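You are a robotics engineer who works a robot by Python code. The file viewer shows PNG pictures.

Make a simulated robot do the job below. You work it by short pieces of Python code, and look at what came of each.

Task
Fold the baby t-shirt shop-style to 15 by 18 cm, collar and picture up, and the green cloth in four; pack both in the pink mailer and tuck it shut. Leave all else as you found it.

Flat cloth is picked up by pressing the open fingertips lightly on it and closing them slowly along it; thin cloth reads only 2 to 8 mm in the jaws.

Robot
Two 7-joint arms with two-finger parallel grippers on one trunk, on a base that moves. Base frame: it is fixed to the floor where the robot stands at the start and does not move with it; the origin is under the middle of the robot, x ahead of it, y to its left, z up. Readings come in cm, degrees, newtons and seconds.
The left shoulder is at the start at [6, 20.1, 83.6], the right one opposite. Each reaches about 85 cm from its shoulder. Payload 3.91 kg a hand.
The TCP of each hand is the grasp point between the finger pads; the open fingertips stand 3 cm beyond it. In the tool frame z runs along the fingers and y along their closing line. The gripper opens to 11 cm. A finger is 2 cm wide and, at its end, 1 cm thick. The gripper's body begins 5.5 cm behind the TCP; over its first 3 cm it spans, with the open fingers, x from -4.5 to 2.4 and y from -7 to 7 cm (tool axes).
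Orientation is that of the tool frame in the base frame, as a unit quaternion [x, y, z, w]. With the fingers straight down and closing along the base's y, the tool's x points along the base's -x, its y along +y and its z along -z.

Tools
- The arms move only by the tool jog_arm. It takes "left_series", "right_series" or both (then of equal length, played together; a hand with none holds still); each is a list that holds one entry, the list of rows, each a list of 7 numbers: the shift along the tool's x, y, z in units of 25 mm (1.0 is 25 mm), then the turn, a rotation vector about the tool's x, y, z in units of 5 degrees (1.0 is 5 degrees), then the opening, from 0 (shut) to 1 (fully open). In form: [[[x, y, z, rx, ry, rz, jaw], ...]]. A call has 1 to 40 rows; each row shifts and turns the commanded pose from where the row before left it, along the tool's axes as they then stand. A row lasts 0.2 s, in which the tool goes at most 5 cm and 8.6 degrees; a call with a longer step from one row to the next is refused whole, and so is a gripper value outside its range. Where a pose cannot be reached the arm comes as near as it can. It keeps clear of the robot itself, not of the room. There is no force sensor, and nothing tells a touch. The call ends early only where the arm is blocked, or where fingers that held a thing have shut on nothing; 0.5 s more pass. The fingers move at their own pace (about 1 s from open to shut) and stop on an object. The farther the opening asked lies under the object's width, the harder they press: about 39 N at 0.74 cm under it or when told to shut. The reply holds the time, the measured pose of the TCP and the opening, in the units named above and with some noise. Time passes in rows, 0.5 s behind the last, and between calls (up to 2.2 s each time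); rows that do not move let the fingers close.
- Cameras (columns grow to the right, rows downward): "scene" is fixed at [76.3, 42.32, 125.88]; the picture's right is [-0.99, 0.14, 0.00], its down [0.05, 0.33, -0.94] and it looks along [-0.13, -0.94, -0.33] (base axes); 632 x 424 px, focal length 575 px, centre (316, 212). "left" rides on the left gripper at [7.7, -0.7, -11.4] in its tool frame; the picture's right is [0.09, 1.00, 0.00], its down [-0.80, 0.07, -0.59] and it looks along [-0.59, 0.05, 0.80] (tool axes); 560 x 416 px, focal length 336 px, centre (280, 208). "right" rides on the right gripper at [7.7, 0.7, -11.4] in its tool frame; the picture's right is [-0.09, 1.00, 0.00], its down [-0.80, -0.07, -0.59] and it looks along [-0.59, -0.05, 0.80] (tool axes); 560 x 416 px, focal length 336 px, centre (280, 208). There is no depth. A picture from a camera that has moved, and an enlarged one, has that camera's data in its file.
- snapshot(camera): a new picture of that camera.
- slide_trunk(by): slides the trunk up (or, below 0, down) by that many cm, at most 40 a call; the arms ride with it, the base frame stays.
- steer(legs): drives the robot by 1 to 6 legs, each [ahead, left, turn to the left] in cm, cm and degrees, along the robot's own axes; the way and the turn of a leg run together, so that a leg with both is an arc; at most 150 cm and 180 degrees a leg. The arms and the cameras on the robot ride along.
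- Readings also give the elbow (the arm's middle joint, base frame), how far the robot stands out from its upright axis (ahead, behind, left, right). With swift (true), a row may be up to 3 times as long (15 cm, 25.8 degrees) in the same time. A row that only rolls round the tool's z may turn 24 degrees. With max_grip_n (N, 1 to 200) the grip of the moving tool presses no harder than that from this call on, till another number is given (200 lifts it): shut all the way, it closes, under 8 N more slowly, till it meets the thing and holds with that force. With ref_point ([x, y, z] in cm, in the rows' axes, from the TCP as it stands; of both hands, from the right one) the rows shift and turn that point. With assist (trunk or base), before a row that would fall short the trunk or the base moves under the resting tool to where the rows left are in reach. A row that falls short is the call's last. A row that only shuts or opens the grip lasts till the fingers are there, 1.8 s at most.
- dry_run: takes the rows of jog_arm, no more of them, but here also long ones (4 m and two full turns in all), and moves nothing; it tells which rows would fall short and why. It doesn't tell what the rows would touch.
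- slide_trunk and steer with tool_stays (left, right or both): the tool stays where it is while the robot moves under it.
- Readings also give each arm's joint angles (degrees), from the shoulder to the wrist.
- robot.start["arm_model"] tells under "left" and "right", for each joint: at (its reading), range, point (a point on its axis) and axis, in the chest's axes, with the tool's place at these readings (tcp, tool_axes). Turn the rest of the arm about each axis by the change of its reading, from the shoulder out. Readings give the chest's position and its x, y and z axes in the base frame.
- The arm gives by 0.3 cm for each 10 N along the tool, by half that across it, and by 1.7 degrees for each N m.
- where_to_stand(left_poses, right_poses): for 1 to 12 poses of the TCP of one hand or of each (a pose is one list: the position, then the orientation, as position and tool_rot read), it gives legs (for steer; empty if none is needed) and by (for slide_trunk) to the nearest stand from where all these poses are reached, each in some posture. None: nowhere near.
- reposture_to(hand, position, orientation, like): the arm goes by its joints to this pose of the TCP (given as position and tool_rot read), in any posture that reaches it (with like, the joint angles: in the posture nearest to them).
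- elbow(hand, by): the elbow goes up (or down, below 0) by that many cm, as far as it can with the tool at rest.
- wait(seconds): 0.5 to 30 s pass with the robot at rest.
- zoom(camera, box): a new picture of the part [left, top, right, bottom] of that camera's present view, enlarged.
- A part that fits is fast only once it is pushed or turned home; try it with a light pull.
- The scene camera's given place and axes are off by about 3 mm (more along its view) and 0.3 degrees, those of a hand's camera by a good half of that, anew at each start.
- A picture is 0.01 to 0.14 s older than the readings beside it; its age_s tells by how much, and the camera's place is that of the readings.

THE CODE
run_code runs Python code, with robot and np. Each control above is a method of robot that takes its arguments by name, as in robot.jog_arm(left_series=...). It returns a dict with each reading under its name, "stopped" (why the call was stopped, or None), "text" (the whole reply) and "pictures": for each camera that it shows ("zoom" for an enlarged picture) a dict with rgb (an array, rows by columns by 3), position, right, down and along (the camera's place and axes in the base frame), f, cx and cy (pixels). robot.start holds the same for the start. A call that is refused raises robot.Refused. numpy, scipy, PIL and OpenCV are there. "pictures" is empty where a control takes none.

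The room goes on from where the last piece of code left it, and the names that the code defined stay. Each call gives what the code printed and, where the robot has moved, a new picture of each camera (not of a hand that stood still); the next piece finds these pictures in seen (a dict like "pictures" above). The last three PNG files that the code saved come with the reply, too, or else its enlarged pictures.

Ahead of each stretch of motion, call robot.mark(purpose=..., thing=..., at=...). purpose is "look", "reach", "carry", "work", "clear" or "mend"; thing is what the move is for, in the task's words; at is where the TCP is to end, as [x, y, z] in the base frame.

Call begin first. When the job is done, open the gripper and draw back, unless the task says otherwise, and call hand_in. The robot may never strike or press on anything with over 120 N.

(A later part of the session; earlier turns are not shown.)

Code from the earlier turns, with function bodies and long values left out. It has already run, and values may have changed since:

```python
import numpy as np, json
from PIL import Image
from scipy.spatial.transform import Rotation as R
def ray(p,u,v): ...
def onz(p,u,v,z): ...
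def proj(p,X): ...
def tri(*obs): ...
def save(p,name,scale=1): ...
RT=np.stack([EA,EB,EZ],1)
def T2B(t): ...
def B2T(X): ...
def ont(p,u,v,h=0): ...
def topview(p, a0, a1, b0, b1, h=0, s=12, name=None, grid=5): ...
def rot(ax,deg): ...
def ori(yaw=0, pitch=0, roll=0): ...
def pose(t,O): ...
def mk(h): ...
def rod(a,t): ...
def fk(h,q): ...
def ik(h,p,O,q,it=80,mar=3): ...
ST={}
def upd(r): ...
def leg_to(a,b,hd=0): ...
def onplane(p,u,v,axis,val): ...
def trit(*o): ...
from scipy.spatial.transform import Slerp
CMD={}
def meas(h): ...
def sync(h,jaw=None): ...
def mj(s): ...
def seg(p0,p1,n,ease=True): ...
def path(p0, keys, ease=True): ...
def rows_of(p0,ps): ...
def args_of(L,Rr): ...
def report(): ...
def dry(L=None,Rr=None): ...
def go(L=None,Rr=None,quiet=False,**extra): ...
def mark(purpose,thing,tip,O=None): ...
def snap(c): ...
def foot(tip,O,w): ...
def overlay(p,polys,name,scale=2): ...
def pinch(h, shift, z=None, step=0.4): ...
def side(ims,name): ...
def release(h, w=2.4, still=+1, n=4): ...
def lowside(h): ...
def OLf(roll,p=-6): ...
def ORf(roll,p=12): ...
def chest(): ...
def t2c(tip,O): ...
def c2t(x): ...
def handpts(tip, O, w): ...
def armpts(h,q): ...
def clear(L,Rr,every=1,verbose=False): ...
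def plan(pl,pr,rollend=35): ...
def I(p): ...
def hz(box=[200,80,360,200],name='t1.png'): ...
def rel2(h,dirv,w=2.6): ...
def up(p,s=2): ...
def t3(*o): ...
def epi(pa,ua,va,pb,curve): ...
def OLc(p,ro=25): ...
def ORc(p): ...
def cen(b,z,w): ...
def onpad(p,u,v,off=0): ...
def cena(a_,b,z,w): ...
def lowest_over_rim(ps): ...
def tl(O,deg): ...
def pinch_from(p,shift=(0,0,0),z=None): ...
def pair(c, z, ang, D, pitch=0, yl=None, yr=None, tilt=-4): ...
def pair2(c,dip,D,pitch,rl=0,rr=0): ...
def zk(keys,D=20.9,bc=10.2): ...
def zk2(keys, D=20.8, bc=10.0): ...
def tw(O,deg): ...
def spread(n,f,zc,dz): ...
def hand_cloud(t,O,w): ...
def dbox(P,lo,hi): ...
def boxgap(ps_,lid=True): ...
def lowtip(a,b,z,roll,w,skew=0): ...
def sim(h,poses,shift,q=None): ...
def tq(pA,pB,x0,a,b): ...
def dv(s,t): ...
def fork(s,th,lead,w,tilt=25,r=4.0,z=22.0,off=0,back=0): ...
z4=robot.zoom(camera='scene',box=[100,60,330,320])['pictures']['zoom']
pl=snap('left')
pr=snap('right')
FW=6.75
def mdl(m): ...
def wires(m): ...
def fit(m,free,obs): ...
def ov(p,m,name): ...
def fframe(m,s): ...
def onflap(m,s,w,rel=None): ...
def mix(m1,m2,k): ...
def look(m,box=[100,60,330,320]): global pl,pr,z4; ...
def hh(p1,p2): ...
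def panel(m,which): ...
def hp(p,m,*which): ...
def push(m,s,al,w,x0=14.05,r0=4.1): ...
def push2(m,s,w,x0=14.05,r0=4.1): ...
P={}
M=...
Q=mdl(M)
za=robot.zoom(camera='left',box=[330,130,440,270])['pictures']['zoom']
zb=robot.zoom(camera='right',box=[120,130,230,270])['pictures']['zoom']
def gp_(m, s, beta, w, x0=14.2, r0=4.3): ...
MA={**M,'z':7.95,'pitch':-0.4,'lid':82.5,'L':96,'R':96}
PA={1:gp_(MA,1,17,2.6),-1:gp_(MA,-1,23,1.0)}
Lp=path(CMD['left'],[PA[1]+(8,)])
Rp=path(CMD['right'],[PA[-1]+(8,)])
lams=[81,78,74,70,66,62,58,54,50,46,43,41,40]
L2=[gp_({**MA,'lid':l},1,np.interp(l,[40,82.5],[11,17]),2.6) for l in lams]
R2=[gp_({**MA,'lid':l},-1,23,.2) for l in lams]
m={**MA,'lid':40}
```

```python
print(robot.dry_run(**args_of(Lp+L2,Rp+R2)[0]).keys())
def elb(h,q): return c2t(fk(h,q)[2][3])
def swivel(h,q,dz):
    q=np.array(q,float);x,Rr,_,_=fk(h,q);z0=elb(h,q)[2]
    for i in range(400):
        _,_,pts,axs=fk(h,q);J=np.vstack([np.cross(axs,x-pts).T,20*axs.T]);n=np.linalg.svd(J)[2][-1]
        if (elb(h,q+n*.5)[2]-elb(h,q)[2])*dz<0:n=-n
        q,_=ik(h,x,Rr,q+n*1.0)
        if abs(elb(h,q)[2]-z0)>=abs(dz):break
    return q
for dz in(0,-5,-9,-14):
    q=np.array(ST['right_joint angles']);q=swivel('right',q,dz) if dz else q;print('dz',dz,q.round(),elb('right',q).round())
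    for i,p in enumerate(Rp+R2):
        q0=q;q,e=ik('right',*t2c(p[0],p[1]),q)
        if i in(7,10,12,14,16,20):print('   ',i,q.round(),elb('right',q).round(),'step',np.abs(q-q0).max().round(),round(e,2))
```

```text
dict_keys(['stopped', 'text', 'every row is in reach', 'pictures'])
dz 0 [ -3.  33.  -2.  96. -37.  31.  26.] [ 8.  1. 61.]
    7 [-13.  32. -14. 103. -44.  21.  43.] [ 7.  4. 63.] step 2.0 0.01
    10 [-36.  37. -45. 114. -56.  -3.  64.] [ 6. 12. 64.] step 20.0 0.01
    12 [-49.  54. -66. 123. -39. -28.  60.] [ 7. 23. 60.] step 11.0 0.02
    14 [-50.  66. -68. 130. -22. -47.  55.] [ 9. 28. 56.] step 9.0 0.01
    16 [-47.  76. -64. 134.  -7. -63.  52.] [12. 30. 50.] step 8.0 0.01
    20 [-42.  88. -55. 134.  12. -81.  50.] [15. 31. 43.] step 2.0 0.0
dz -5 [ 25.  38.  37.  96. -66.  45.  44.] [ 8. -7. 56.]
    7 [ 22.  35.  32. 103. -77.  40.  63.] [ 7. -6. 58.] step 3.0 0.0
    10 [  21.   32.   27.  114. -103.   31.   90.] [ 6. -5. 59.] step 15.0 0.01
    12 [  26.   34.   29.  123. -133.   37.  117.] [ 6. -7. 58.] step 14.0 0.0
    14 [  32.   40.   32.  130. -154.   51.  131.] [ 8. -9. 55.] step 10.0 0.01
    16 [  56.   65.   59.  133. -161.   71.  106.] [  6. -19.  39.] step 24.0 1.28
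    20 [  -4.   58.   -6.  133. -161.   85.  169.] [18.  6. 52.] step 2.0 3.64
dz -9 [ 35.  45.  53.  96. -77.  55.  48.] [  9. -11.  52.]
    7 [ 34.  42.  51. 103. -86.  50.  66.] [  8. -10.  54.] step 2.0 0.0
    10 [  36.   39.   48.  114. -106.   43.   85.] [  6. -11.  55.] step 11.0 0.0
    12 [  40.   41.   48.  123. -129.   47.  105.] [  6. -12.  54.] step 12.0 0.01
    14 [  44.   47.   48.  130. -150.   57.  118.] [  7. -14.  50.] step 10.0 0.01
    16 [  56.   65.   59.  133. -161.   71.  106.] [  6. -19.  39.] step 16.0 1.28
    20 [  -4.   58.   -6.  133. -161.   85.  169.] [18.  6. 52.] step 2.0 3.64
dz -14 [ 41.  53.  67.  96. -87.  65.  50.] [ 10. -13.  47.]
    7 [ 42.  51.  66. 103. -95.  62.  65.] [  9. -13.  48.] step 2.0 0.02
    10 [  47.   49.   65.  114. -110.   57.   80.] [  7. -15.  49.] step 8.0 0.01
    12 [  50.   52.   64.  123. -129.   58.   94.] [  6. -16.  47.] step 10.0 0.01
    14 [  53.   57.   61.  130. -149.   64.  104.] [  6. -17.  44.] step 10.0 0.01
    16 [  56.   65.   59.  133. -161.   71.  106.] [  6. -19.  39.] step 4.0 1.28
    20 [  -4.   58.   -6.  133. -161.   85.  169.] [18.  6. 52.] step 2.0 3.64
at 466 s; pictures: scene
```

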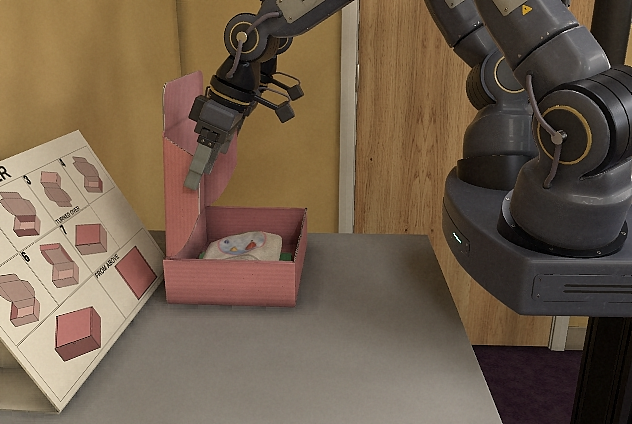

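```python
def swivel5(h,q,target):
    q=np.array(q,float);x,Rr,_,_=fk(h,q)
    for i in range(400):
        _,_,pts,axs=fk(h,q);J=np.vstack([np.cross(axs,x-pts).T,20*axs.T]);n=np.linalg.svd(J)[2][-1]
        if n[4]*(target-q[4])<0:n=-n
        q,_=ik(h,x,Rr,q+n*1.0)
        if abs(q[4]-target)<1:break
    return q
for thR in(96,93):
  MA['R']=thR;PA[-1]=gp_(MA,-1,23,1.0);Rp=path(CMD['right'],[PA[-1]+(8,)]);R2=[gp_({**MA,'lid':l},-1,23,.2) for l in lams]
  for t5 in(-20,-10,0,10):
    q=swivel5('right',ST['right_joint angles'],t5);print('th',thR,'q5',t5,q.round(),elb('right',q).round(1))
    for i,p in enumerate(Rp+R2):
        q0=q;q,e=ik('right',*t2c(p[0],p[1]),q)
        if i in(7,10,14,20):print('   ',i,q.round(),elb('right',q).round(),'step',np.abs(q-q0).max().round(),round(e,2))
```

```text
th 96 q5 -20 [-14.  34. -18.  96. -20.  28.  14.] [ 7.7  5.1 62.3]
    7 [-23.  34. -28. 103. -23.  18.  26.] [ 7.  8. 63.] step 2.0 0.0
    10 [-34.  36. -43. 114. -26.  -2.  33.] [ 6. 11. 64.] step 10.0 0.0
    14 [-41.  52. -55. 130. -12. -42.  32.] [ 9. 20. 60.] step 10.0 0.01
    20 [-32.  76. -45. 134.   8. -84.  33.] [17. 24. 48.] step 2.0 0.0
th 96 q5 -10 [-20.  35. -26.  96. -10.  27.   6.] [ 7.8  7.  62.6]
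    7 [-28.  36. -34. 103. -11.  17.  16.] [ 7.  9. 63.] step 1.0 0.0
    10 [-33.  36. -42. 114. -12.  -2.  19.] [ 6. 11. 64.] step 9.0 0.01
    14 [-35.  46. -47. 130.  -6. -41.  20.] [ 9. 16. 61.] step 10.0 0.01
    20 [-25.  70. -38. 134.   6. -85.  23.] [18. 19. 50.] step 2.0 0.0
th 96 q5 0 [-24.  37. -33.  96.  -1.  26.  -2.] [ 7.8  8.9 62.7]
    7 [-31.  37. -39. 103.  -0.  16.   7.] [ 7. 11. 63.] step 1.0 0.02
    10 [-33.  36. -41. 114.  -0.  -2.   7.] [ 6. 11. 64.] step 9.0 0.0
    14 [-29.  42. -38. 130.  -0. -40.  10.] [ 9. 12. 62.] step 10.0 0.01
    20 [-18.  65. -32. 134.   4. -86.  15.] [19. 14. 51.] step 2.0 0.0
th 96 q5 10 [-29.  39. -39.  96.   9.  27. -10.] [ 7.9 10.8 62.6]
    7 [-34.  39. -44. 103.  11.  17.  -3.] [ 7. 12. 63.] step 1.0 0.02
    10 [-33.  35. -41. 114.  11.  -2.  -5.] [ 6. 11. 64.] step 9.0 0.01
    14 [-21.  39. -29. 130.   5. -41.   0.] [ 9.  9. 62.] step 10.0 0.01
    20 [-11.  62. -25. 134.   2. -86.   7.] [19. 10. 51.] step 2.0 0.0
th 93 q5 -20 [-14.  34. -18.  96. -20.  28.  14.] [ 7.7  5.1 62.3]
    7 [-21.  33. -26. 103. -23.  17.  22.] [ 7.  7. 63.] step 1.0 0.0
    10 [-31.  35. -40. 114. -26.  -2.  29.] [ 6. 10. 64.] step 10.0 0.0
    14 [-38.  50. -53. 130. -13. -43.  27.] [10. 18. 60.] step 10.0 0.01
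    20 [-28.  73. -43. 134.   5. -86.  26.] [18. 21. 49.] step 2.0 0.0
th 93 q5 -10 [-20.  35. -26.  96. -10.  27.   6.] [ 7.8  7.  62.6]
    7 [-25.  34. -32. 103. -12.  17.  12.] [ 7.  8. 63.] step 1.0 0.0
    10 [-30.  34. -39. 114. -13.  -2.  15.] [ 6. 10. 64.] step 9.0 0.01
    14 [-32.  44. -44. 130.  -7. -41.  15.] [ 9. 14. 61.] step 10.0 0.01
    20 [-21.  68. -36. 134.   3. -86.  17.] [19. 16. 50.] step 2.0 0.0
th 93 q5 0 [-24.  37. -33.  96.  -1.  26.  -2.] [ 7.8  8.9 62.7]
    7 [-29.  36. -37. 103.  -1.  16.   3.] [ 7. 10. 63.] step 1.0 0.02
    10 [-30.  34. -38. 114.  -1.  -2.   3.] [ 6. 10. 64.] step 9.0 0.0
    14 [-25.  41. -35. 130.  -2. -41.   5.] [ 9. 10. 62.] step 10.0 0.01
    20 [-14.  64. -30. 134.   1. -87.   9.] [19. 12. 51.] step 2.0 0.0
th 93 q5 10 [-29.  39. -39.  96.   9.  27. -10.] [ 7.9 10.8 62.6]
    7 [-32.  37. -42. 103.  10.  16.  -6.] [ 7. 11. 63.] step 1.0 0.01
    10 [-29.  34. -38. 114.  10.  -2.  -9.] [ 6.  9. 64.] step 9.0 0.01
    14 [-17.  38. -26. 130.   3. -41.  -4.] [ 9.  7. 62.] step 10.0 0.01
    20 [ -7.  61. -22. 134.  -1. -87.   1.] [19.  8. 51.] step 2.0 0.0
at 466 s; pictures: none, as the robot has not moved
```

```python
from matplotlib.path import Path as MP
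```

```text
Traceback (most recent call last):
  File "code201", line 1, in <module>
    from matplotlib.path import Path as MP
ModuleNotFoundError: No module named 'matplotlib'
at 466 s; pictures: none, as the robot has not moved
```

```python
OUTL=np.array([(0,0),(1.2,1.9),(4.6,4.7),(9.3,FW),(18,FW),(20.35,0)],'f4')
def inflap(X): return (X[:,1]>=0)&(X[:,1]<=FW)&(X[:,0]<=20.35-2.35*X[:,1]/FW)&(X[:,0]>9)
gx,gz=np.meshgrid(np.linspace(-1,1,21),np.linspace(-7,0,71))
FP=np.vstack([np.c_[gx.ravel(),np.full(gx.size,y),gz.ravel()] for y in(0,.5,.95)])   # finger points from the pad face, y outward
def roll_path(h,s,seq,sub=8):
    # seq: (model,O,w) per row; the outer finger rolls on the flap's outer face without slip
    t,O=meas(h);w=ST[h+'_width'];m0=M;c,F=fframe(m0,s);sg=s;loc=FP*[1,sg,1]
    p=F.T@(t+O[:,1]*sg*w/2-c);Q=F.T@O;out=[];info=[]
    def touch(p,Q):
        X=p+loc@Q.T;ok=inflap(X);d=np.where(ok,-s*X[:,2]-.18,99);i=d.argmin();return i,d[i],X[i]
    for m,On,wn in seq:
        c,F=fframe(m,s);Qn=F.T@On;sl=Slerp([0,1],R.from_matrix([Q,Qn]))
        for k in np.arange(1,sub+1)/sub:
            i,d,X=touch(p,Q);Q=sl(k).as_matrix();p=X-Q@loc[i];i,d,X=touch(p,Q);p=p+[0,0,s*d]
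        out.append((c+F@p-On[:,1]*sg*wn/2,On,wn));info.append(X[:2].round(1))
    return out,info
MA={**M,'lid':84,'L':96,'R':95};n=14
kk=(1-np.cos(np.pi*np.arange(1,n+1)/n))/2*.45+.55*np.arange(1,n+1)/n
OLs=ori(-90,18,-30)
sL=Slerp([0,1],R.from_matrix([CMD['left'][1],OLs]));ORs=gp_(MA,-1,22,1)[1];sR=Slerp([0,1],R.from_matrix([CMD['right'][1],ORs]))
ms=[mix(M,MA,k) for k in kk]
Lp,iL=roll_path('left',1,[(m,sL(k).as_matrix(),8.4-2.9*k) for m,k in zip(ms,kk)])
Rp,iR=roll_path('right',-1,[(m,sR(k).as_matrix(),8.4-7.1*k) for m,k in zip(ms,kk)])
for i in range(0,n):print(i,round(ms[i]['L']),Lp[i][0].round(1),iL[i],hp(Lp[i],ms[i],'lid','tuck'),'|',Rp[i][0].round(1),iR[i],hp(Rp[i],ms[i],'lid','tuck'),'hands',round(hh(Lp[i],Rp[i]),1))
dry(Lp,Rp);clear(Lp,Rp,2)
```

```text
0 66 [41.5 31.3 21.2] [17.7  6.7] [4.2, 3.7] | [41.4  8.1 21.2] [15.1  6.7] [3.6, 2.9] hands 11.7
1 68 [41.2 31.1 21.2] [17.7  6.7] [4.5, 4.1] | [41.3  8.1 21.2] [15.1  6.7] [3.6, 3.0] hands 11.6
2 70 [40.8 31.  21.1] [18.   6.7] [4.6, 4.5] | [41.2  8.  21.2] [15.1  6.7] [3.7, 3.1] hands 11.6
3 72 [40.3 30.8 21.1] [18.2  6.3] [4.5, 4.9] | [41.1  8.  21.2] [15.1  6.7] [3.8, 3.3] hands 11.7
4 75 [40. 31. 21.] [14.1  4.5] [4.5, 5.3] | [41.1  8.  21.2] [15.1  6.7] [3.9, 3.3] hands 12.1
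5 78 [39.6 31.2 20.9] [14.1  4.5] [4.3, 5.8] | [41.   8.  21.2] [15.1  6.7] [3.9, 3.4] hands 12.8
6 80 [39.4 31.5 20.8] [14.1  4.5] [4.1, 6.2] | [40.9  8.  21.1] [15.1  6.7] [3.9, 3.5] hands 13.7
7 83 [39.2 31.7 20.7] [14.1  4.5] [4.0, 6.4] | [40.8  8.  21.1] [15.1  6.7] [4.0, 3.6] hands 14.7
8 86 [39.1 32.  20.6] [14.1  4.5] [3.8, 6.1] | [40.7  8.  21.1] [15.1  6.7] [4.0, 3.7] hands 15.7
9 88 [39.1 32.2 20.6] [14.1  4.5] [3.7, 5.8] | [40.7  8.  21.1] [15.1  6.7] [4.0, 3.7] hands 16.3
10 91 [39.1 32.4 20.5] [14.1  4.5] [3.6, 5.5] | [40.6  8.1 21.1] [15.1  6.7] [4.0, 3.7] hands 16.8
11 93 [39.2 32.5 20.5] [14.1  4.5] [3.6, 5.2] | [40.6  8.1 21.1] [15.1  6.7] [4.1, 3.8] hands 17.3
12 95 [39.3 32.6 20.4] [14.1  4.5] [3.5, 4.9] | [40.6  8.1 21.1] [15.1  6.7] [4.1, 3.8] hands 17.6
13 96 [39.4 32.7 20.4] [14.1  4.5] [3.5, 4.6] | [40.6  8.1 21.1] [18.   6.7] [4.1, 3.8] hands 17.9
left_series 14 rows; max step 0.5 cm 7.4 deg
right_series 14 rows; max step 0.3 cm 0.6 deg
every row is in reach
arm gap [ 8.9  8.9  9.6 11.4 13.5 15.4 16.8] q [ -3.  41.  11.  96.  -2.  23. -76.] [-10.  32. -10. 101. -42.  25.  39.]
at 466 s; pictures: scene
```

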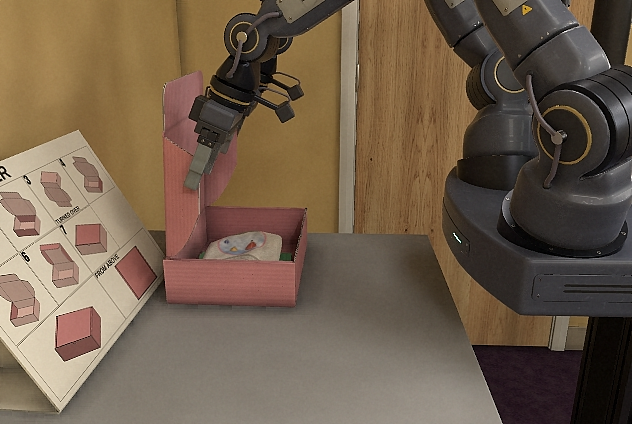

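```python
mark('work','pink mailer lid',CMD['right'][0],CMD['right'][1])
r=upd(robot.elbow(hand='right',by=3));print(r['stopped'],r['text'][:300]);report();print(B2T(ST['right_elbow']),B2T(ST['left_elbow']))
OLs=ori(-90,8,-30);sL=Slerp([0,1],R.from_matrix([CMD['left'][1],OLs]))
Lp,iL=roll_path('left',1,[(m,sL(k).as_matrix(),8.4-2.9*k) for m,k in zip(ms,kk)])
Rp,iR=roll_path('right',-1,[(m,sR(k).as_matrix(),8.4-7.1*k) for m,k in zip(ms,kk)])
print([hp(Lp[i],ms[i],'lid','tuck') for i in range(0,n,2)],iL[-1])
clear(Lp,Rp,2)
```

```text
None time: 467.1
left_position: [80.98, -46.59, 103.93]
left_tool_rot: [0.094, 0.974, -0.018, 0.207]
left_width: 8.39
left_joint angles: [-54.6, 57.6, -47.3, 86.2, 18.3, 34.1, 10.3]
left_elbow: [47.3, -36.9, 139.4]
right_position: [76.54, -69.7, 103.98]
right_tool_rot: [0.092, 0.974, -0.021, 0.207]
right
left tip [41.8  31.46 21.19] err [ 0.02 -0.05 -0.08] rot err 0.4 w 8.39 q [-54.6, 57.6, -47.3, 86.2, 18.3, 34.1, 10.3]
right tip [41.56  7.91 21.24] err [ 0.01  0.03 -0.02] rot err 0.3 w 8.42 q [-8.6, 33.2, -10.1, 96.2, -28.9, 29.2, 19.9]
[ 7.52  3.19 61.9 ] [ 5.71 34.97 59.4 ]
[[4.2, 3.6], [4.8, 4.4], [4.7, 5.0], [4.4, 5.5], [4.1, 5.7], [3.9, 4.9], [3.8, 4.0]] [14.1  3.8]
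arm gap [ 9.   9.2 10.2 12.1 14.2 16.  17.3] q [ -5.  44.   7.  87.   5.  40. -83.] [-16.  33. -18. 101. -32.  23.  32.]
at 467 s; pictures: scene
```

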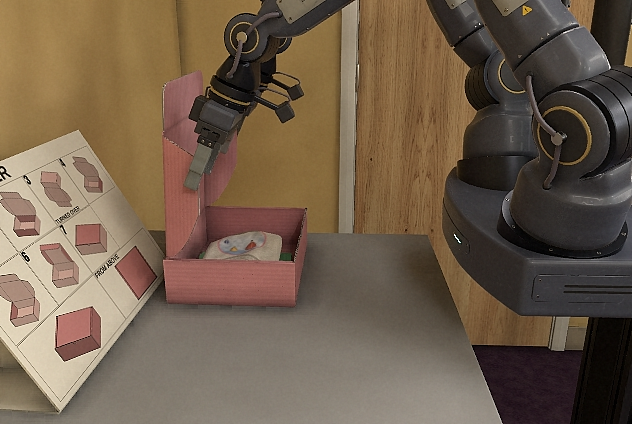

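```python
print(r['text'][300:])
c,F=fframe(MA,-1);RELR=(F.T@(Rp[-1][0]-c),F.T@Rp[-1][1]);print(RELR[0])
lams=[82.5,79,75,71,67,63,59,55,51,47,44,41.5,40]
for t5 in(None,-15,-5,5):
    q=np.array(ST['right_joint angles']) if t5 is None else swivel5('right',ST['right_joint angles'],t5);print('q5',t5,q.round(1),elb('right',q).round(1))
    R2=[onflap({**MA,'lid':l,'R':np.interp(l,[40,55],[92,95])},-1,.2,RELR) for l in lams]
    for i,p in enumerate(Rp+R2):
        q0=q;q,e=ik('right',*t2c(p[0],p[1]),q)
        if i in(13,16,17,20,26):print('   ',i,q.round(),elb('right',q).round(),'step',np.abs(q-q0).max().round(),round(e,2))
q0=np.array(ST['right_joint angles']);q1=swivel5('right',q0,0)
print('mid deviation',fk('right',(q0+q1)/2)[0]-fk('right',q0)[0])
```

```text
_width: 8.42
right_joint angles: [-8.6, 33.2, -10.1, 96.2, -28.9, 29.2, 19.9]
right_elbow: [43.4, -68.5, 141.9]
right hand out of reach, approached as far as the arm can: row 1
trunk travel left (down, up): [-58.8, 0.2]
robot x, y, heading: [24.5, -37.32, -10.6]
stands out: [60.0, 29.0, 30.0, 33.0]
chest position: [24.63, -37.38, 114.32]
chest axes: [[0.9834, -0.1817, -0.0022], [0.1817, 0.9834, 0.0006], [0.0021, -0.001, 1.0]]
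[13.69  5.19 -0.47]
q5 None [ -8.6  33.2 -10.1  96.2 -28.9  29.2  19.9] [ 7.6  3.2 61.8]
    13 [-16.  33. -18. 101. -32.  23.  32.] [ 7.  5. 63.] step 1.0 0.01
    16 [-32.  35. -39. 113. -41.   1.  46.] [ 6. 11. 64.] step 12.0 0.01
    17 [-40.  41. -51. 118. -38. -11.  48.] [ 6. 15. 63.] step 12.0 0.01
    20 [-46.  58. -62. 129. -19. -42.  44.] [ 9. 24. 58.] step 10.0 0.01
    26 [-37.  83. -51. 134.   8. -84.  39.] [16. 28. 45.] step 3.0 0.0
q5 -15 [-16.9  34.5 -21.7  96.2 -15.7  27.2   9.8] [ 7.7  6.  62.4]
    13 [-24.  35. -29. 101. -17.  21.  20.] [ 7.  8. 63.] step 0.0 0.01
    16 [-32.  35. -40. 113. -20.   1.  26.] [ 6. 11. 64.] step 9.0 0.02
    17 [-36.  38. -45. 118. -19.  -9.  27.] [ 6. 13. 64.] step 10.0 0.01
    20 [-39.  49. -51. 129. -10. -39.  26.] [ 9. 18. 61.] step 10.0 0.01
    26 [-28.  74. -43. 134.   5. -85.  25.] [18. 21. 48.] step 3.0 0.0
q5 -5 [-22.2  36.  -29.3  96.2  -5.6  26.5   1.8] [ 7.7  8.  62.6]
    13 [-28.  36. -35. 101.  -6.  20.  10.] [ 7. 10. 63.] step 0.0 0.01
    16 [-33.  36. -40. 113.  -7.   1.  12.] [ 6. 11. 64.] step 9.0 0.01
    17 [-34.  37. -42. 118.  -6.  -8.  13.] [ 6. 12. 64.] step 9.0 0.0
    20 [-32.  44. -42. 129.  -3. -38.  14.] [ 9. 14. 61.] step 10.0 0.01
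    26 [-21.  69. -36. 134.   3. -86.  16.] [19. 16. 50.] step 3.0 0.0
q5 5 [-26.7  37.7 -36.   96.2   4.2  26.5  -6. ] [ 7.8  9.9 62.6]
    13 [-32.  38. -41. 101.   5.  20.   1.] [ 7. 12. 63.] step 0.0 0.0
    16 [-33.  36. -41. 113.   5.   1.   1.] [ 6. 11. 64.] step 9.0 0.01
    17 [-32.  36. -39. 118.   5.  -8.   1.] [ 6. 11. 64.] step 9.0 0.01
    20 [-25.  40. -34. 129.   2. -38.   4.] [ 9. 10. 62.] step 10.0 0.01
    26 [-14.  65. -29. 134.   1. -86.   8.] [19. 12. 50.] step 3.0 0.0
mid deviation [-0.31  0.16 -0.56]
at 467 s; pictures: none, as the robot has not moved
```

```python
q1=swivel5('right',ST['right_joint angles'],6)
t,O,w=CMD['right']
r=upd(robot.reposture_to(hand='right',position=[float(x) for x in T2B(t-3*O[:,2])],orientation=[float(x) for x in R.from_matrix(RT@O).as_quat()],like=[float(x) for x in q1]))
print(r['stopped'],ST['time']);report();print(B2T(ST['right_elbow']),B2T(ST['left_elbow']));look(M)
```

```text
None 468.4
left tip [41.81 31.47 21.19] err [ 0.03 -0.04 -0.08] rot err 0.4 w 8.39 q [-54.6, 57.6, -47.3, 86.2, 18.4, 34.1, 10.2]
right tip [41.51  7.93 21.31] err [-0.05  0.04  0.04] rot err 0.5 w 8.42 q [-26.6, 37.6, -35.9, 96.3, 4.4, 26.7, -6.1]
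[ 7.64  9.81 62.7 ] [ 5.81 34.99 59.4 ]
at 468 s; pictures: scene, z4.png, l.png, r.png
```

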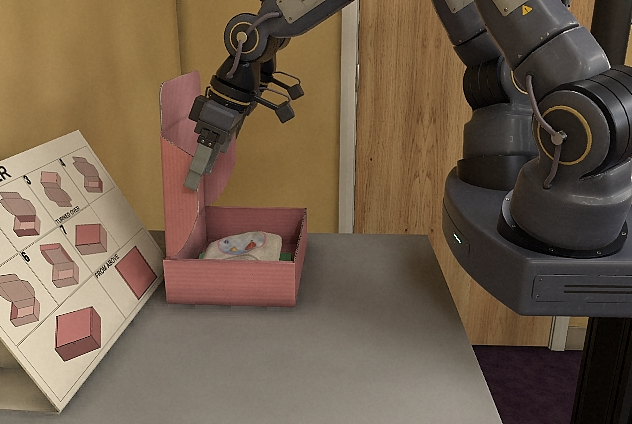

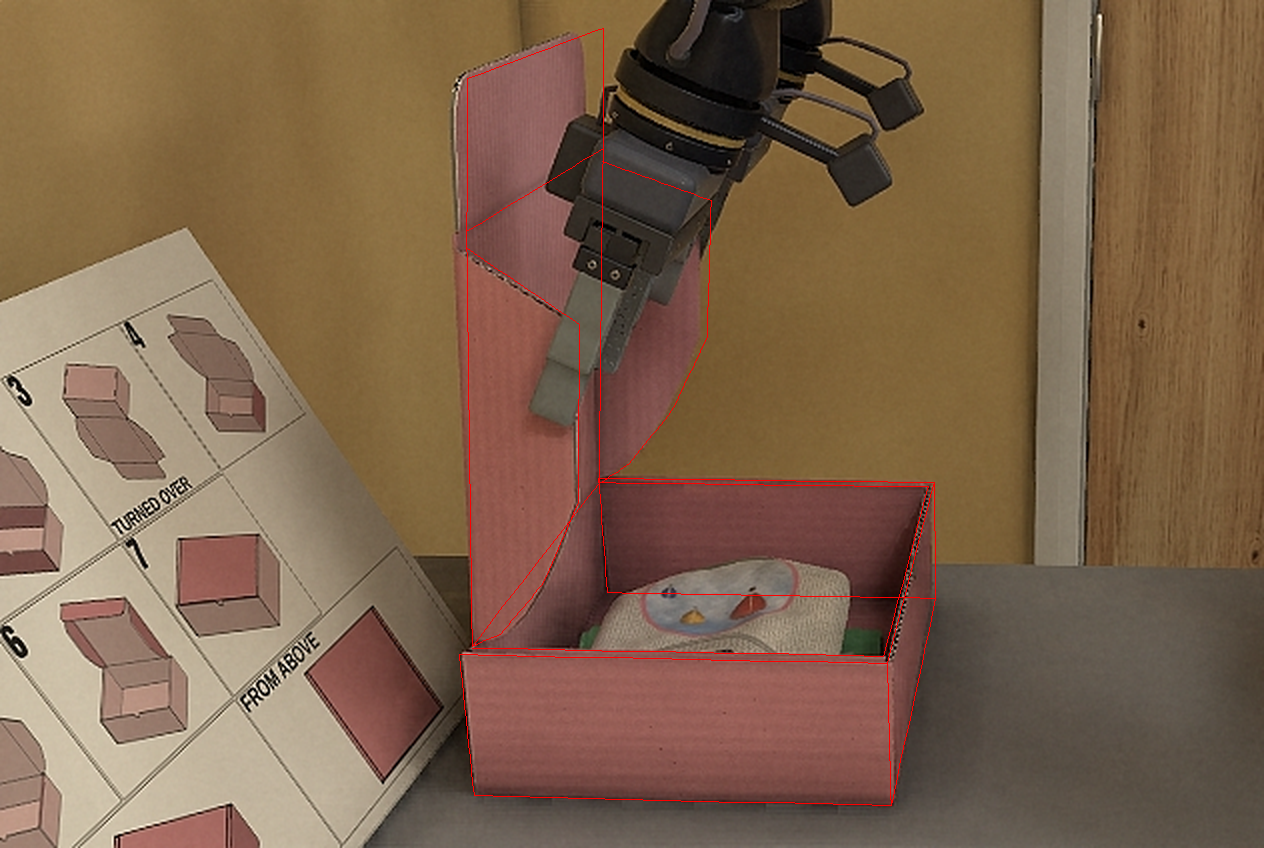

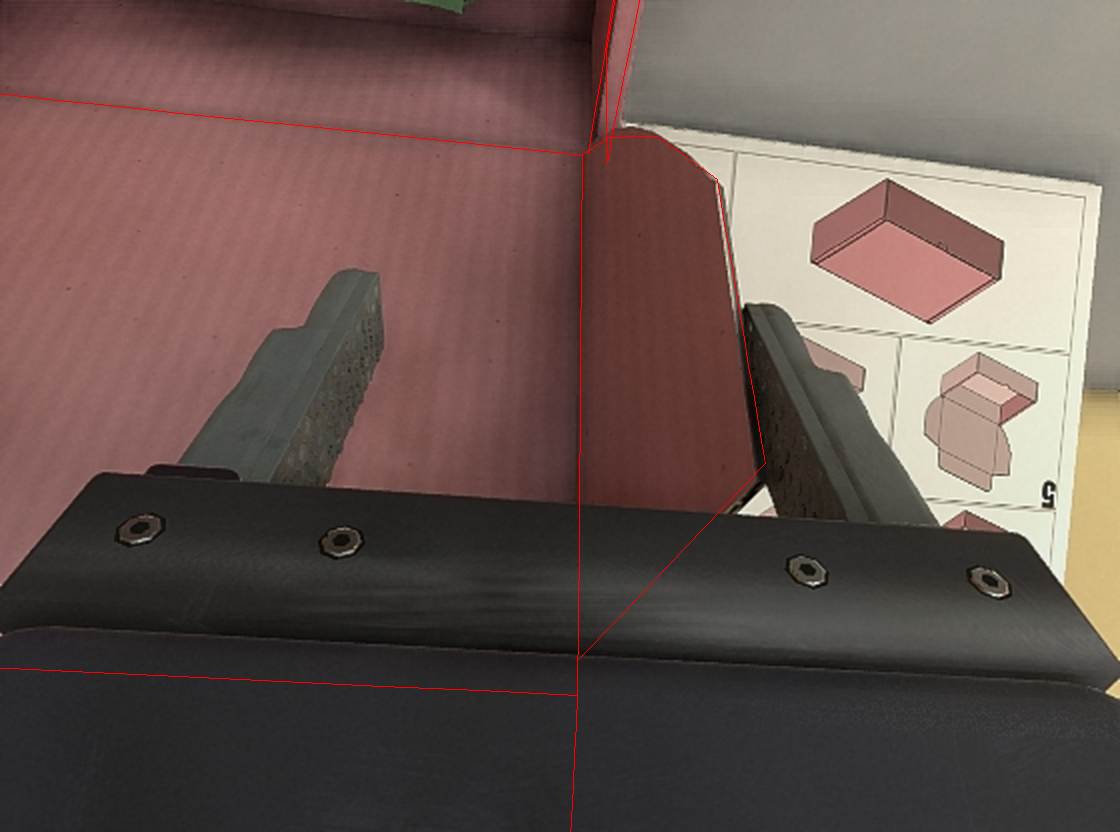

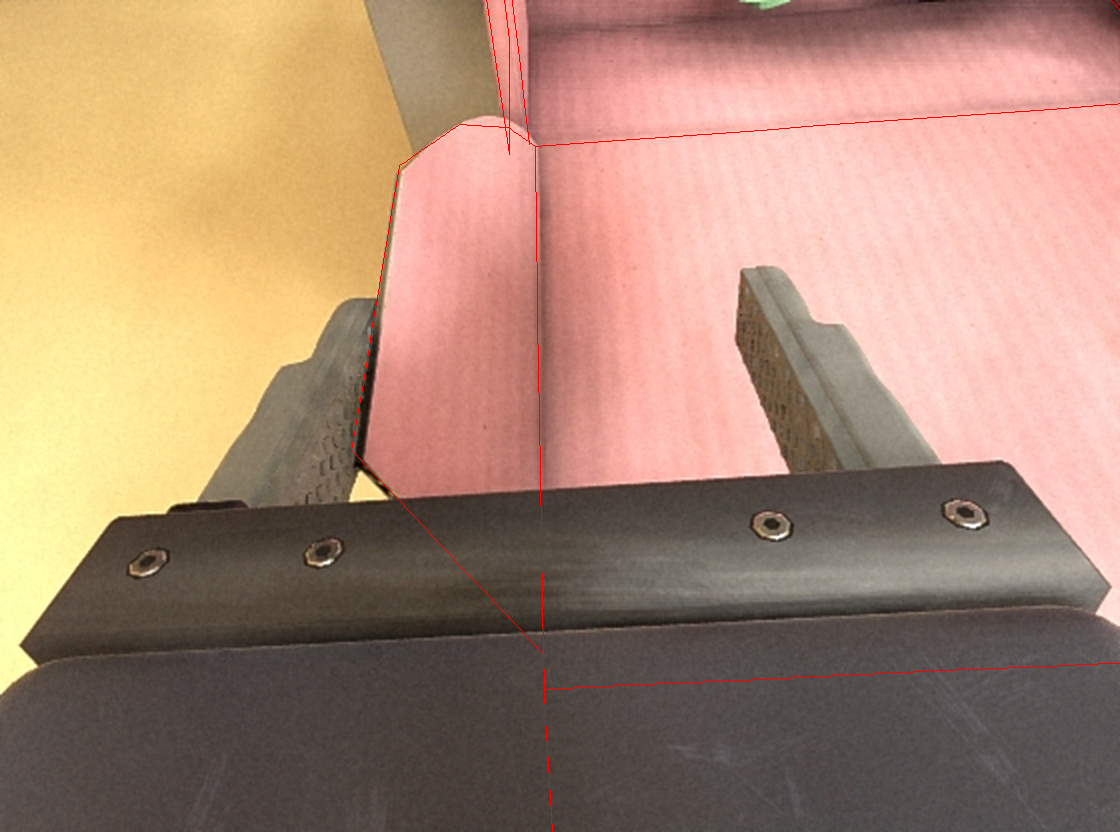

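```python
M=fit({**M,'lid':86},['a','b','z','yaw','pitch','lid','L','R'],[(z4,460,654,'Lbt'),(z4,887,660,'Lft'),(z4,471,795,'Lbb'),(z4,890,803,'Lfb'),(z4,931,486,'Rft'),(pl,768,480,'Ltop'),(pl,720,186,'Llow'),(pr,358,462,'Rtop'),(pr,400,170,'Rlow'),(z4,458,235,'Lk'),(z4,578,500,'Llow'),(pl,582,152,'Lh'),(pr,537,143,'Rh')])
MA={**M,'lid':85,'L':96,'R':95};ms=[mix(M,MA,k) for k in kk]
ORs=gp_(MA,-1,21,1)[1];sR=Slerp([0,1],R.from_matrix([CMD['right'][1],ORs]))
Lp,iL=roll_path('left',1,[(m,sL(k).as_matrix(),8.4-2.9*k) for m,k in zip(ms,kk)])
Rp,iR=roll_path('right',-1,[(m,sR(k).as_matrix(),8.4-7.1*k) for m,k in zip(ms,kk)])
Rp=[(p[0]+ORs[:,2]*1.1*min(1,k*2.2),p[1],p[2]) for p,k in zip(Rp,kk)]
c,F=fframe(MA,-1);print('right rel',F.T@(Rp[-1][0]-c),'left contact',iL[-1])
print([hp(Lp[i],ms[i],'lid','tuck') for i in range(0,n,2)],[hp(Rp[i],ms[i],'lid','tuck') for i in range(0,n,4)])
clear(Lp,Rp,2)
if 'every row' in robot.dry_run(**args_of(Lp,Rp)[0])['text']:
    mark('work','pink mailer side flaps',Rp[-1][0],Rp[-1][1]);r=go(Lp,Rp);look(MA)
```

```text
{'a': 47.38, 'b': 19.7, 'z': 7.98, 'yaw': -1.76, 'pitch': -0.62, 'lid': 85.94, 'L': 64.59, 'R': 62.56, 'tuck': 0.0} res 0.21
right rel [12.61  5.14 -0.47] left contact [14.  4.]
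[[4.5, 4.1], [5.0, 4.9], [4.9, 5.5], [4.6, 5.9], [4.3, 6.0], [4.1, 5.1], [4.0, 4.2]] [[3.9, 3.4], [3.7, 3.3], [3.7, 3.3], [3.7, 3.3]]
arm gap [ 9.   9.3 10.2 12.2 14.3 16.1 17.4] q [ -5.  44.   7.  87.   5.  40. -83.] [-30.  40. -40.  99.   6.  22.   0.]
t 471.7
left tip [39.07 33.   20.78] err [0.05 0.07 0.06] rot err 0.2 w 5.62 q [-5.1, 43.6, 6.8, 87.1, 5.7, 40.0, -83.6]
right tip [40.98  8.2  20.19] err [-0.02  0.11  0.02] rot err 0.3 w 1.29 q [-30.5, 39.6, -39.9, 99.2, 5.2, 22.3, 0.8]
at 472 s; pictures: scene, right, left, z4.png, l.png, r.png
```

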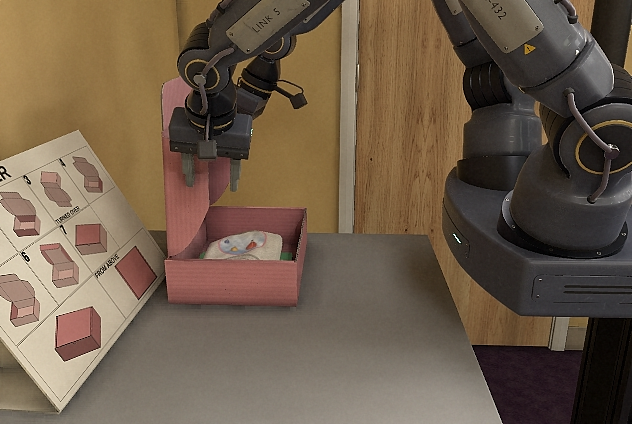

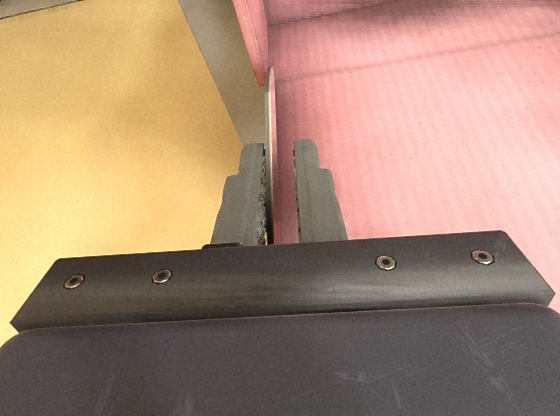

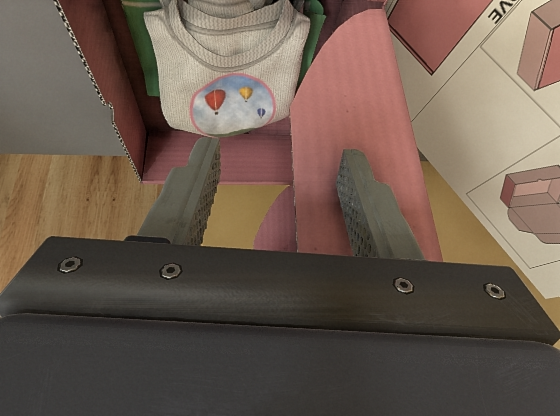

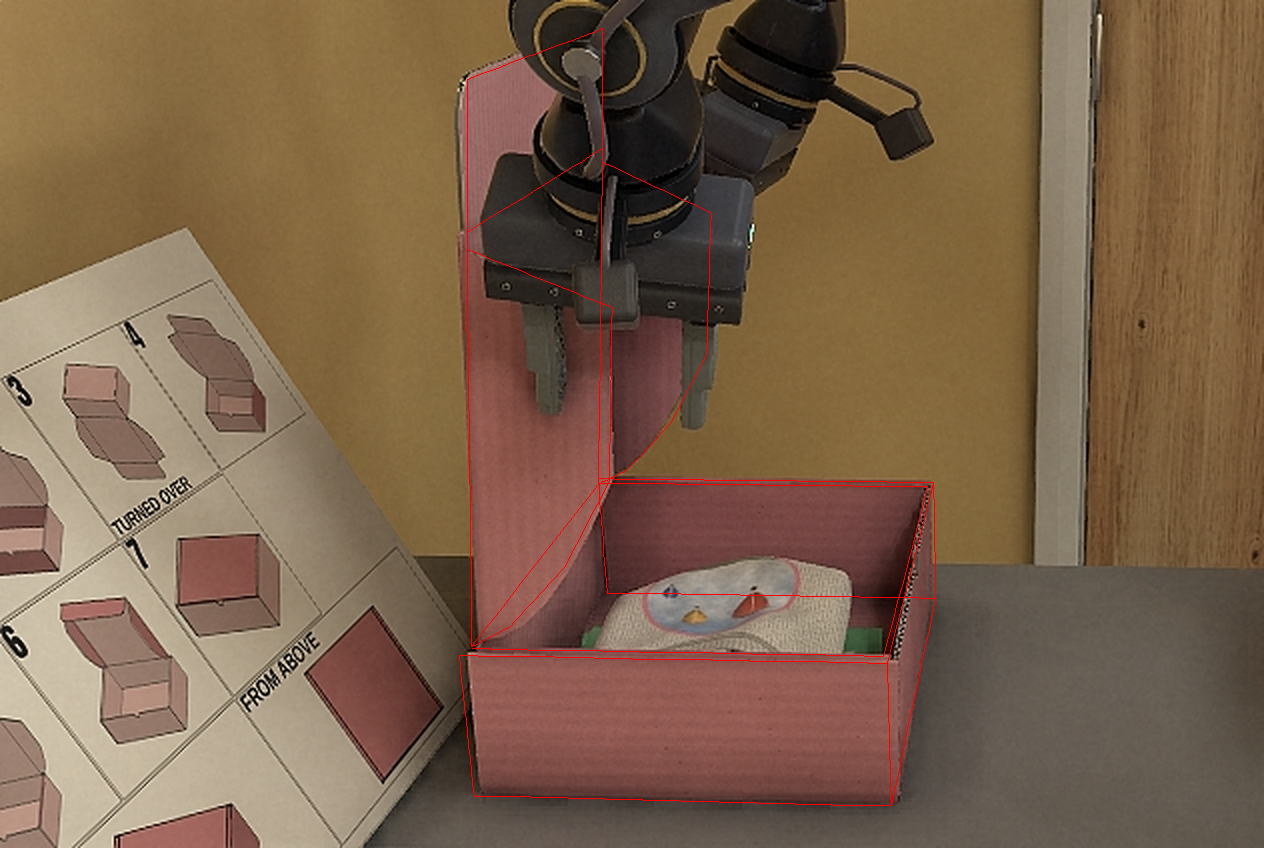

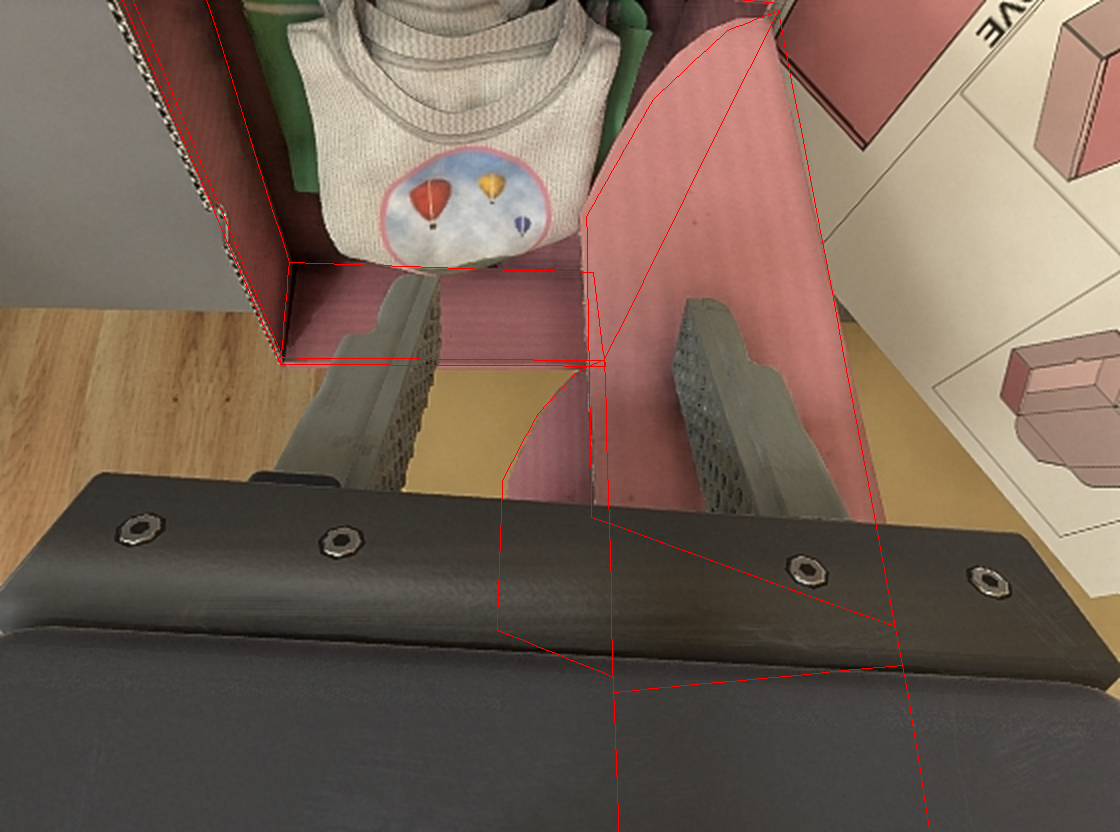

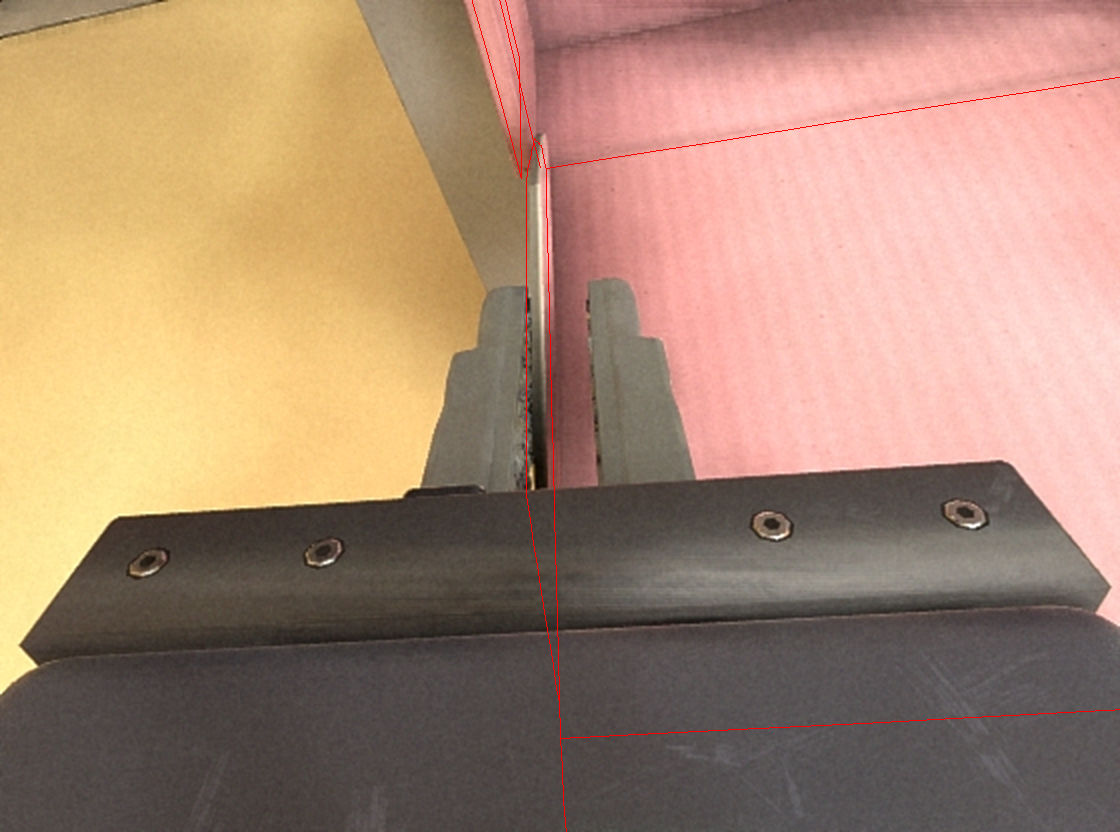

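```python
M=fit(MA,['a','b','z','yaw','pitch','lid','L','R'],[(z4,467,654,'Lbt'),(z4,894,660,'Lft'),(z4,478,795,'Lbb'),(z4,896,802,'Lfb'),(z4,931,486,'Rft'),(pl,581,222,'Llow'),(pl,775,15,'Lh'),(pl,281,362,'Rft'),(pl,508,484,'Rlow'),(pr,535,184,'Rlow'),(z4,461,235,'Lk'),(z4,614,478,'Llow'),(pr,549,163,'Rh')])
t,O=meas('right');c,F=fframe(M,-1);print('R rel',(F.T@(t-c)).round(2),(F.T@O).round(2))
RELR=(F.T@(t-O[:,1]*(ST['right_width']/2-.16)-c),F.T@CMD['right'][1]);print(RELR[0])
t,O=meas('left');c,F=fframe(M,1);CL=np.array([-1,ST['left_width']/2,0]);print('L corner',(F.T@(t+O@CL-c)).round(2),(F.T@(t+O@(CL+[0,.95,0])-c)).round(2))
CL=np.array([-1,5.5/2+.5,0]);XL=F.T@(CMD['left'][0]+CMD['left'][1]@CL-c)
def lpush(m,pitch):
    c,F=fframe(m,1);O=ori(-90,pitch,-30);return (c+F@XL-O@CL,O,5.5)
lams=[84,81.5,78,74,70,66,62,58,54,50,46,43,41,40]
t,O,_=CMD['right'];t1=onflap(M,-1,.15,RELR)[0]
Rg=[(t+(t1-t)*k,O,w) for k,w in((.4,.7),(.9,.15),(1,.15),(1,.15))]
mm=[{**M,'lid':l,'R':np.interp(l,[40,55],[92.5,M['R']]),'L':np.interp(l,[40,55],[94,M['L']])} for l in lams]
R2=[onflap(m,-1,.15,RELR) for m in mm];L2=[lpush(m,np.interp(m['lid'],[40,85],[0,8])) for m in mm]
dry([CMD['left']]*4+L2,Rg+R2);clear(L2,R2,3,verbose=True)
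for i in(0,5,9,13):print(lams[i],hp(L2[i],mm[i],'lid','tuck','Lw'),hp(R2[i],mm[i],'lid','tuck','Rw','Fw'))
```

```text
{'a': 47.25, 'b': 19.7, 'z': 7.97, 'yaw': -1.15, 'pitch': -0.34, 'lid': 86.51, 'L': 96.15, 'R': 97.12, 'tuck': 0.0} res 0.23
R rel [12.53  5.45 -0.42] [[-0.38 -0.   -0.93]
 [ 0.93  0.03 -0.38]
 [ 0.03 -1.   -0.01]]
[12.53  5.44  0.06]
L corner [13.92  4.88 -0.32] [13.98  3.93 -0.3 ]
left_series 18 rows; max step 1.0 cm 0.7 deg
right_series 18 rows; max step 1.2 cm 4.2 deg
every row is in reach
0 18.1 (np.int64(0), np.int64(19)) [32.05 35.65 30.15] [34.58 13.32 31.27] elbows [12.62 57.17 58.09] [ 7.59 11.13 62.82]
3 17.9 (np.int64(24), np.int64(18)) [32.75 33.37 19.91] [32.25 13.28 26.76] elbows [12.29 57.61 58.28] [ 6.96 10.11 63.22]
6 17.6 (np.int64(24), np.int64(18)) [30.41 33.54 18.18] [28.67 13.35 23.26] elbows [12.42 58.04 58.04] [ 9.37  9.   61.57]
9 17.7 (np.int64(24), np.int64(18)) [28.53 33.76 15.99] [25.77 13.16 18.99] elbows [13.11 58.38 57.24] [14.94  9.47 56.44]
12 18.2 (np.int64(24), np.int64(18)) [27.49 33.98 14.13] [24.12 12.73 15.32] elbows [13.95 58.59 56.26] [19.26  9.82 50.12]
arm gap [18.1 17.9 17.6 17.7 18.2] q [ -0.  47.   9. 100.   7.  32. -89.] [ -9.  65. -27. 131.  -3. -87.   5.]
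84 [3.8, 3.8, 11.5] [4.2, 3.9, 11.4, 17.7]
66 [2.9, 1.8, 9.3] [4.2, 3.9, 8.5, 12.2]
50 [1.1, 0.9, 6.5] [4.3, 4.0, 5.2, 7.8]
40 [1.2, 1.0, 4.5] [4.4, 4.2, 2.9, 4.2]
at 472 s; pictures: scene
```

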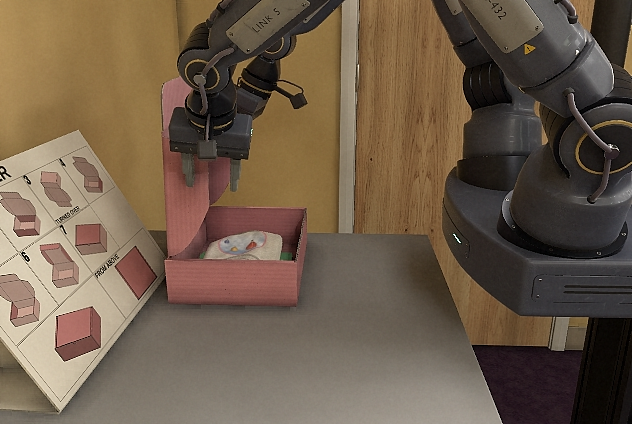

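```python
mark('work','pink mailer lid',R2[-1][0],R2[-1][1]);r=go([CMD['left']]*4+L2[:8],Rg+R2[:8]);look(mm[7],[130,90,360,330]);print(B2T(ST['right_elbow']))
```

```text
t 474.6
left tip [33.08 33.16 16.78] err [-0.05 -0.03 -0.01] rot err 0.2 w 5.62 q [-2.4, 42.9, 8.4, 98.0, 6.1, 34.6, -86.1]
right tip [35.77  7.91 15.85] err [-0.06  0.09  0.05] rot err 0.3 w 0.23 q [-20.9, 42.7, -30.4, 129.4, 1.7, -42.6, 3.3]
[10.65  9.45 60.5 ]
at 475 s; pictures: scene, right, left, z4.png, l.png, r.png
```

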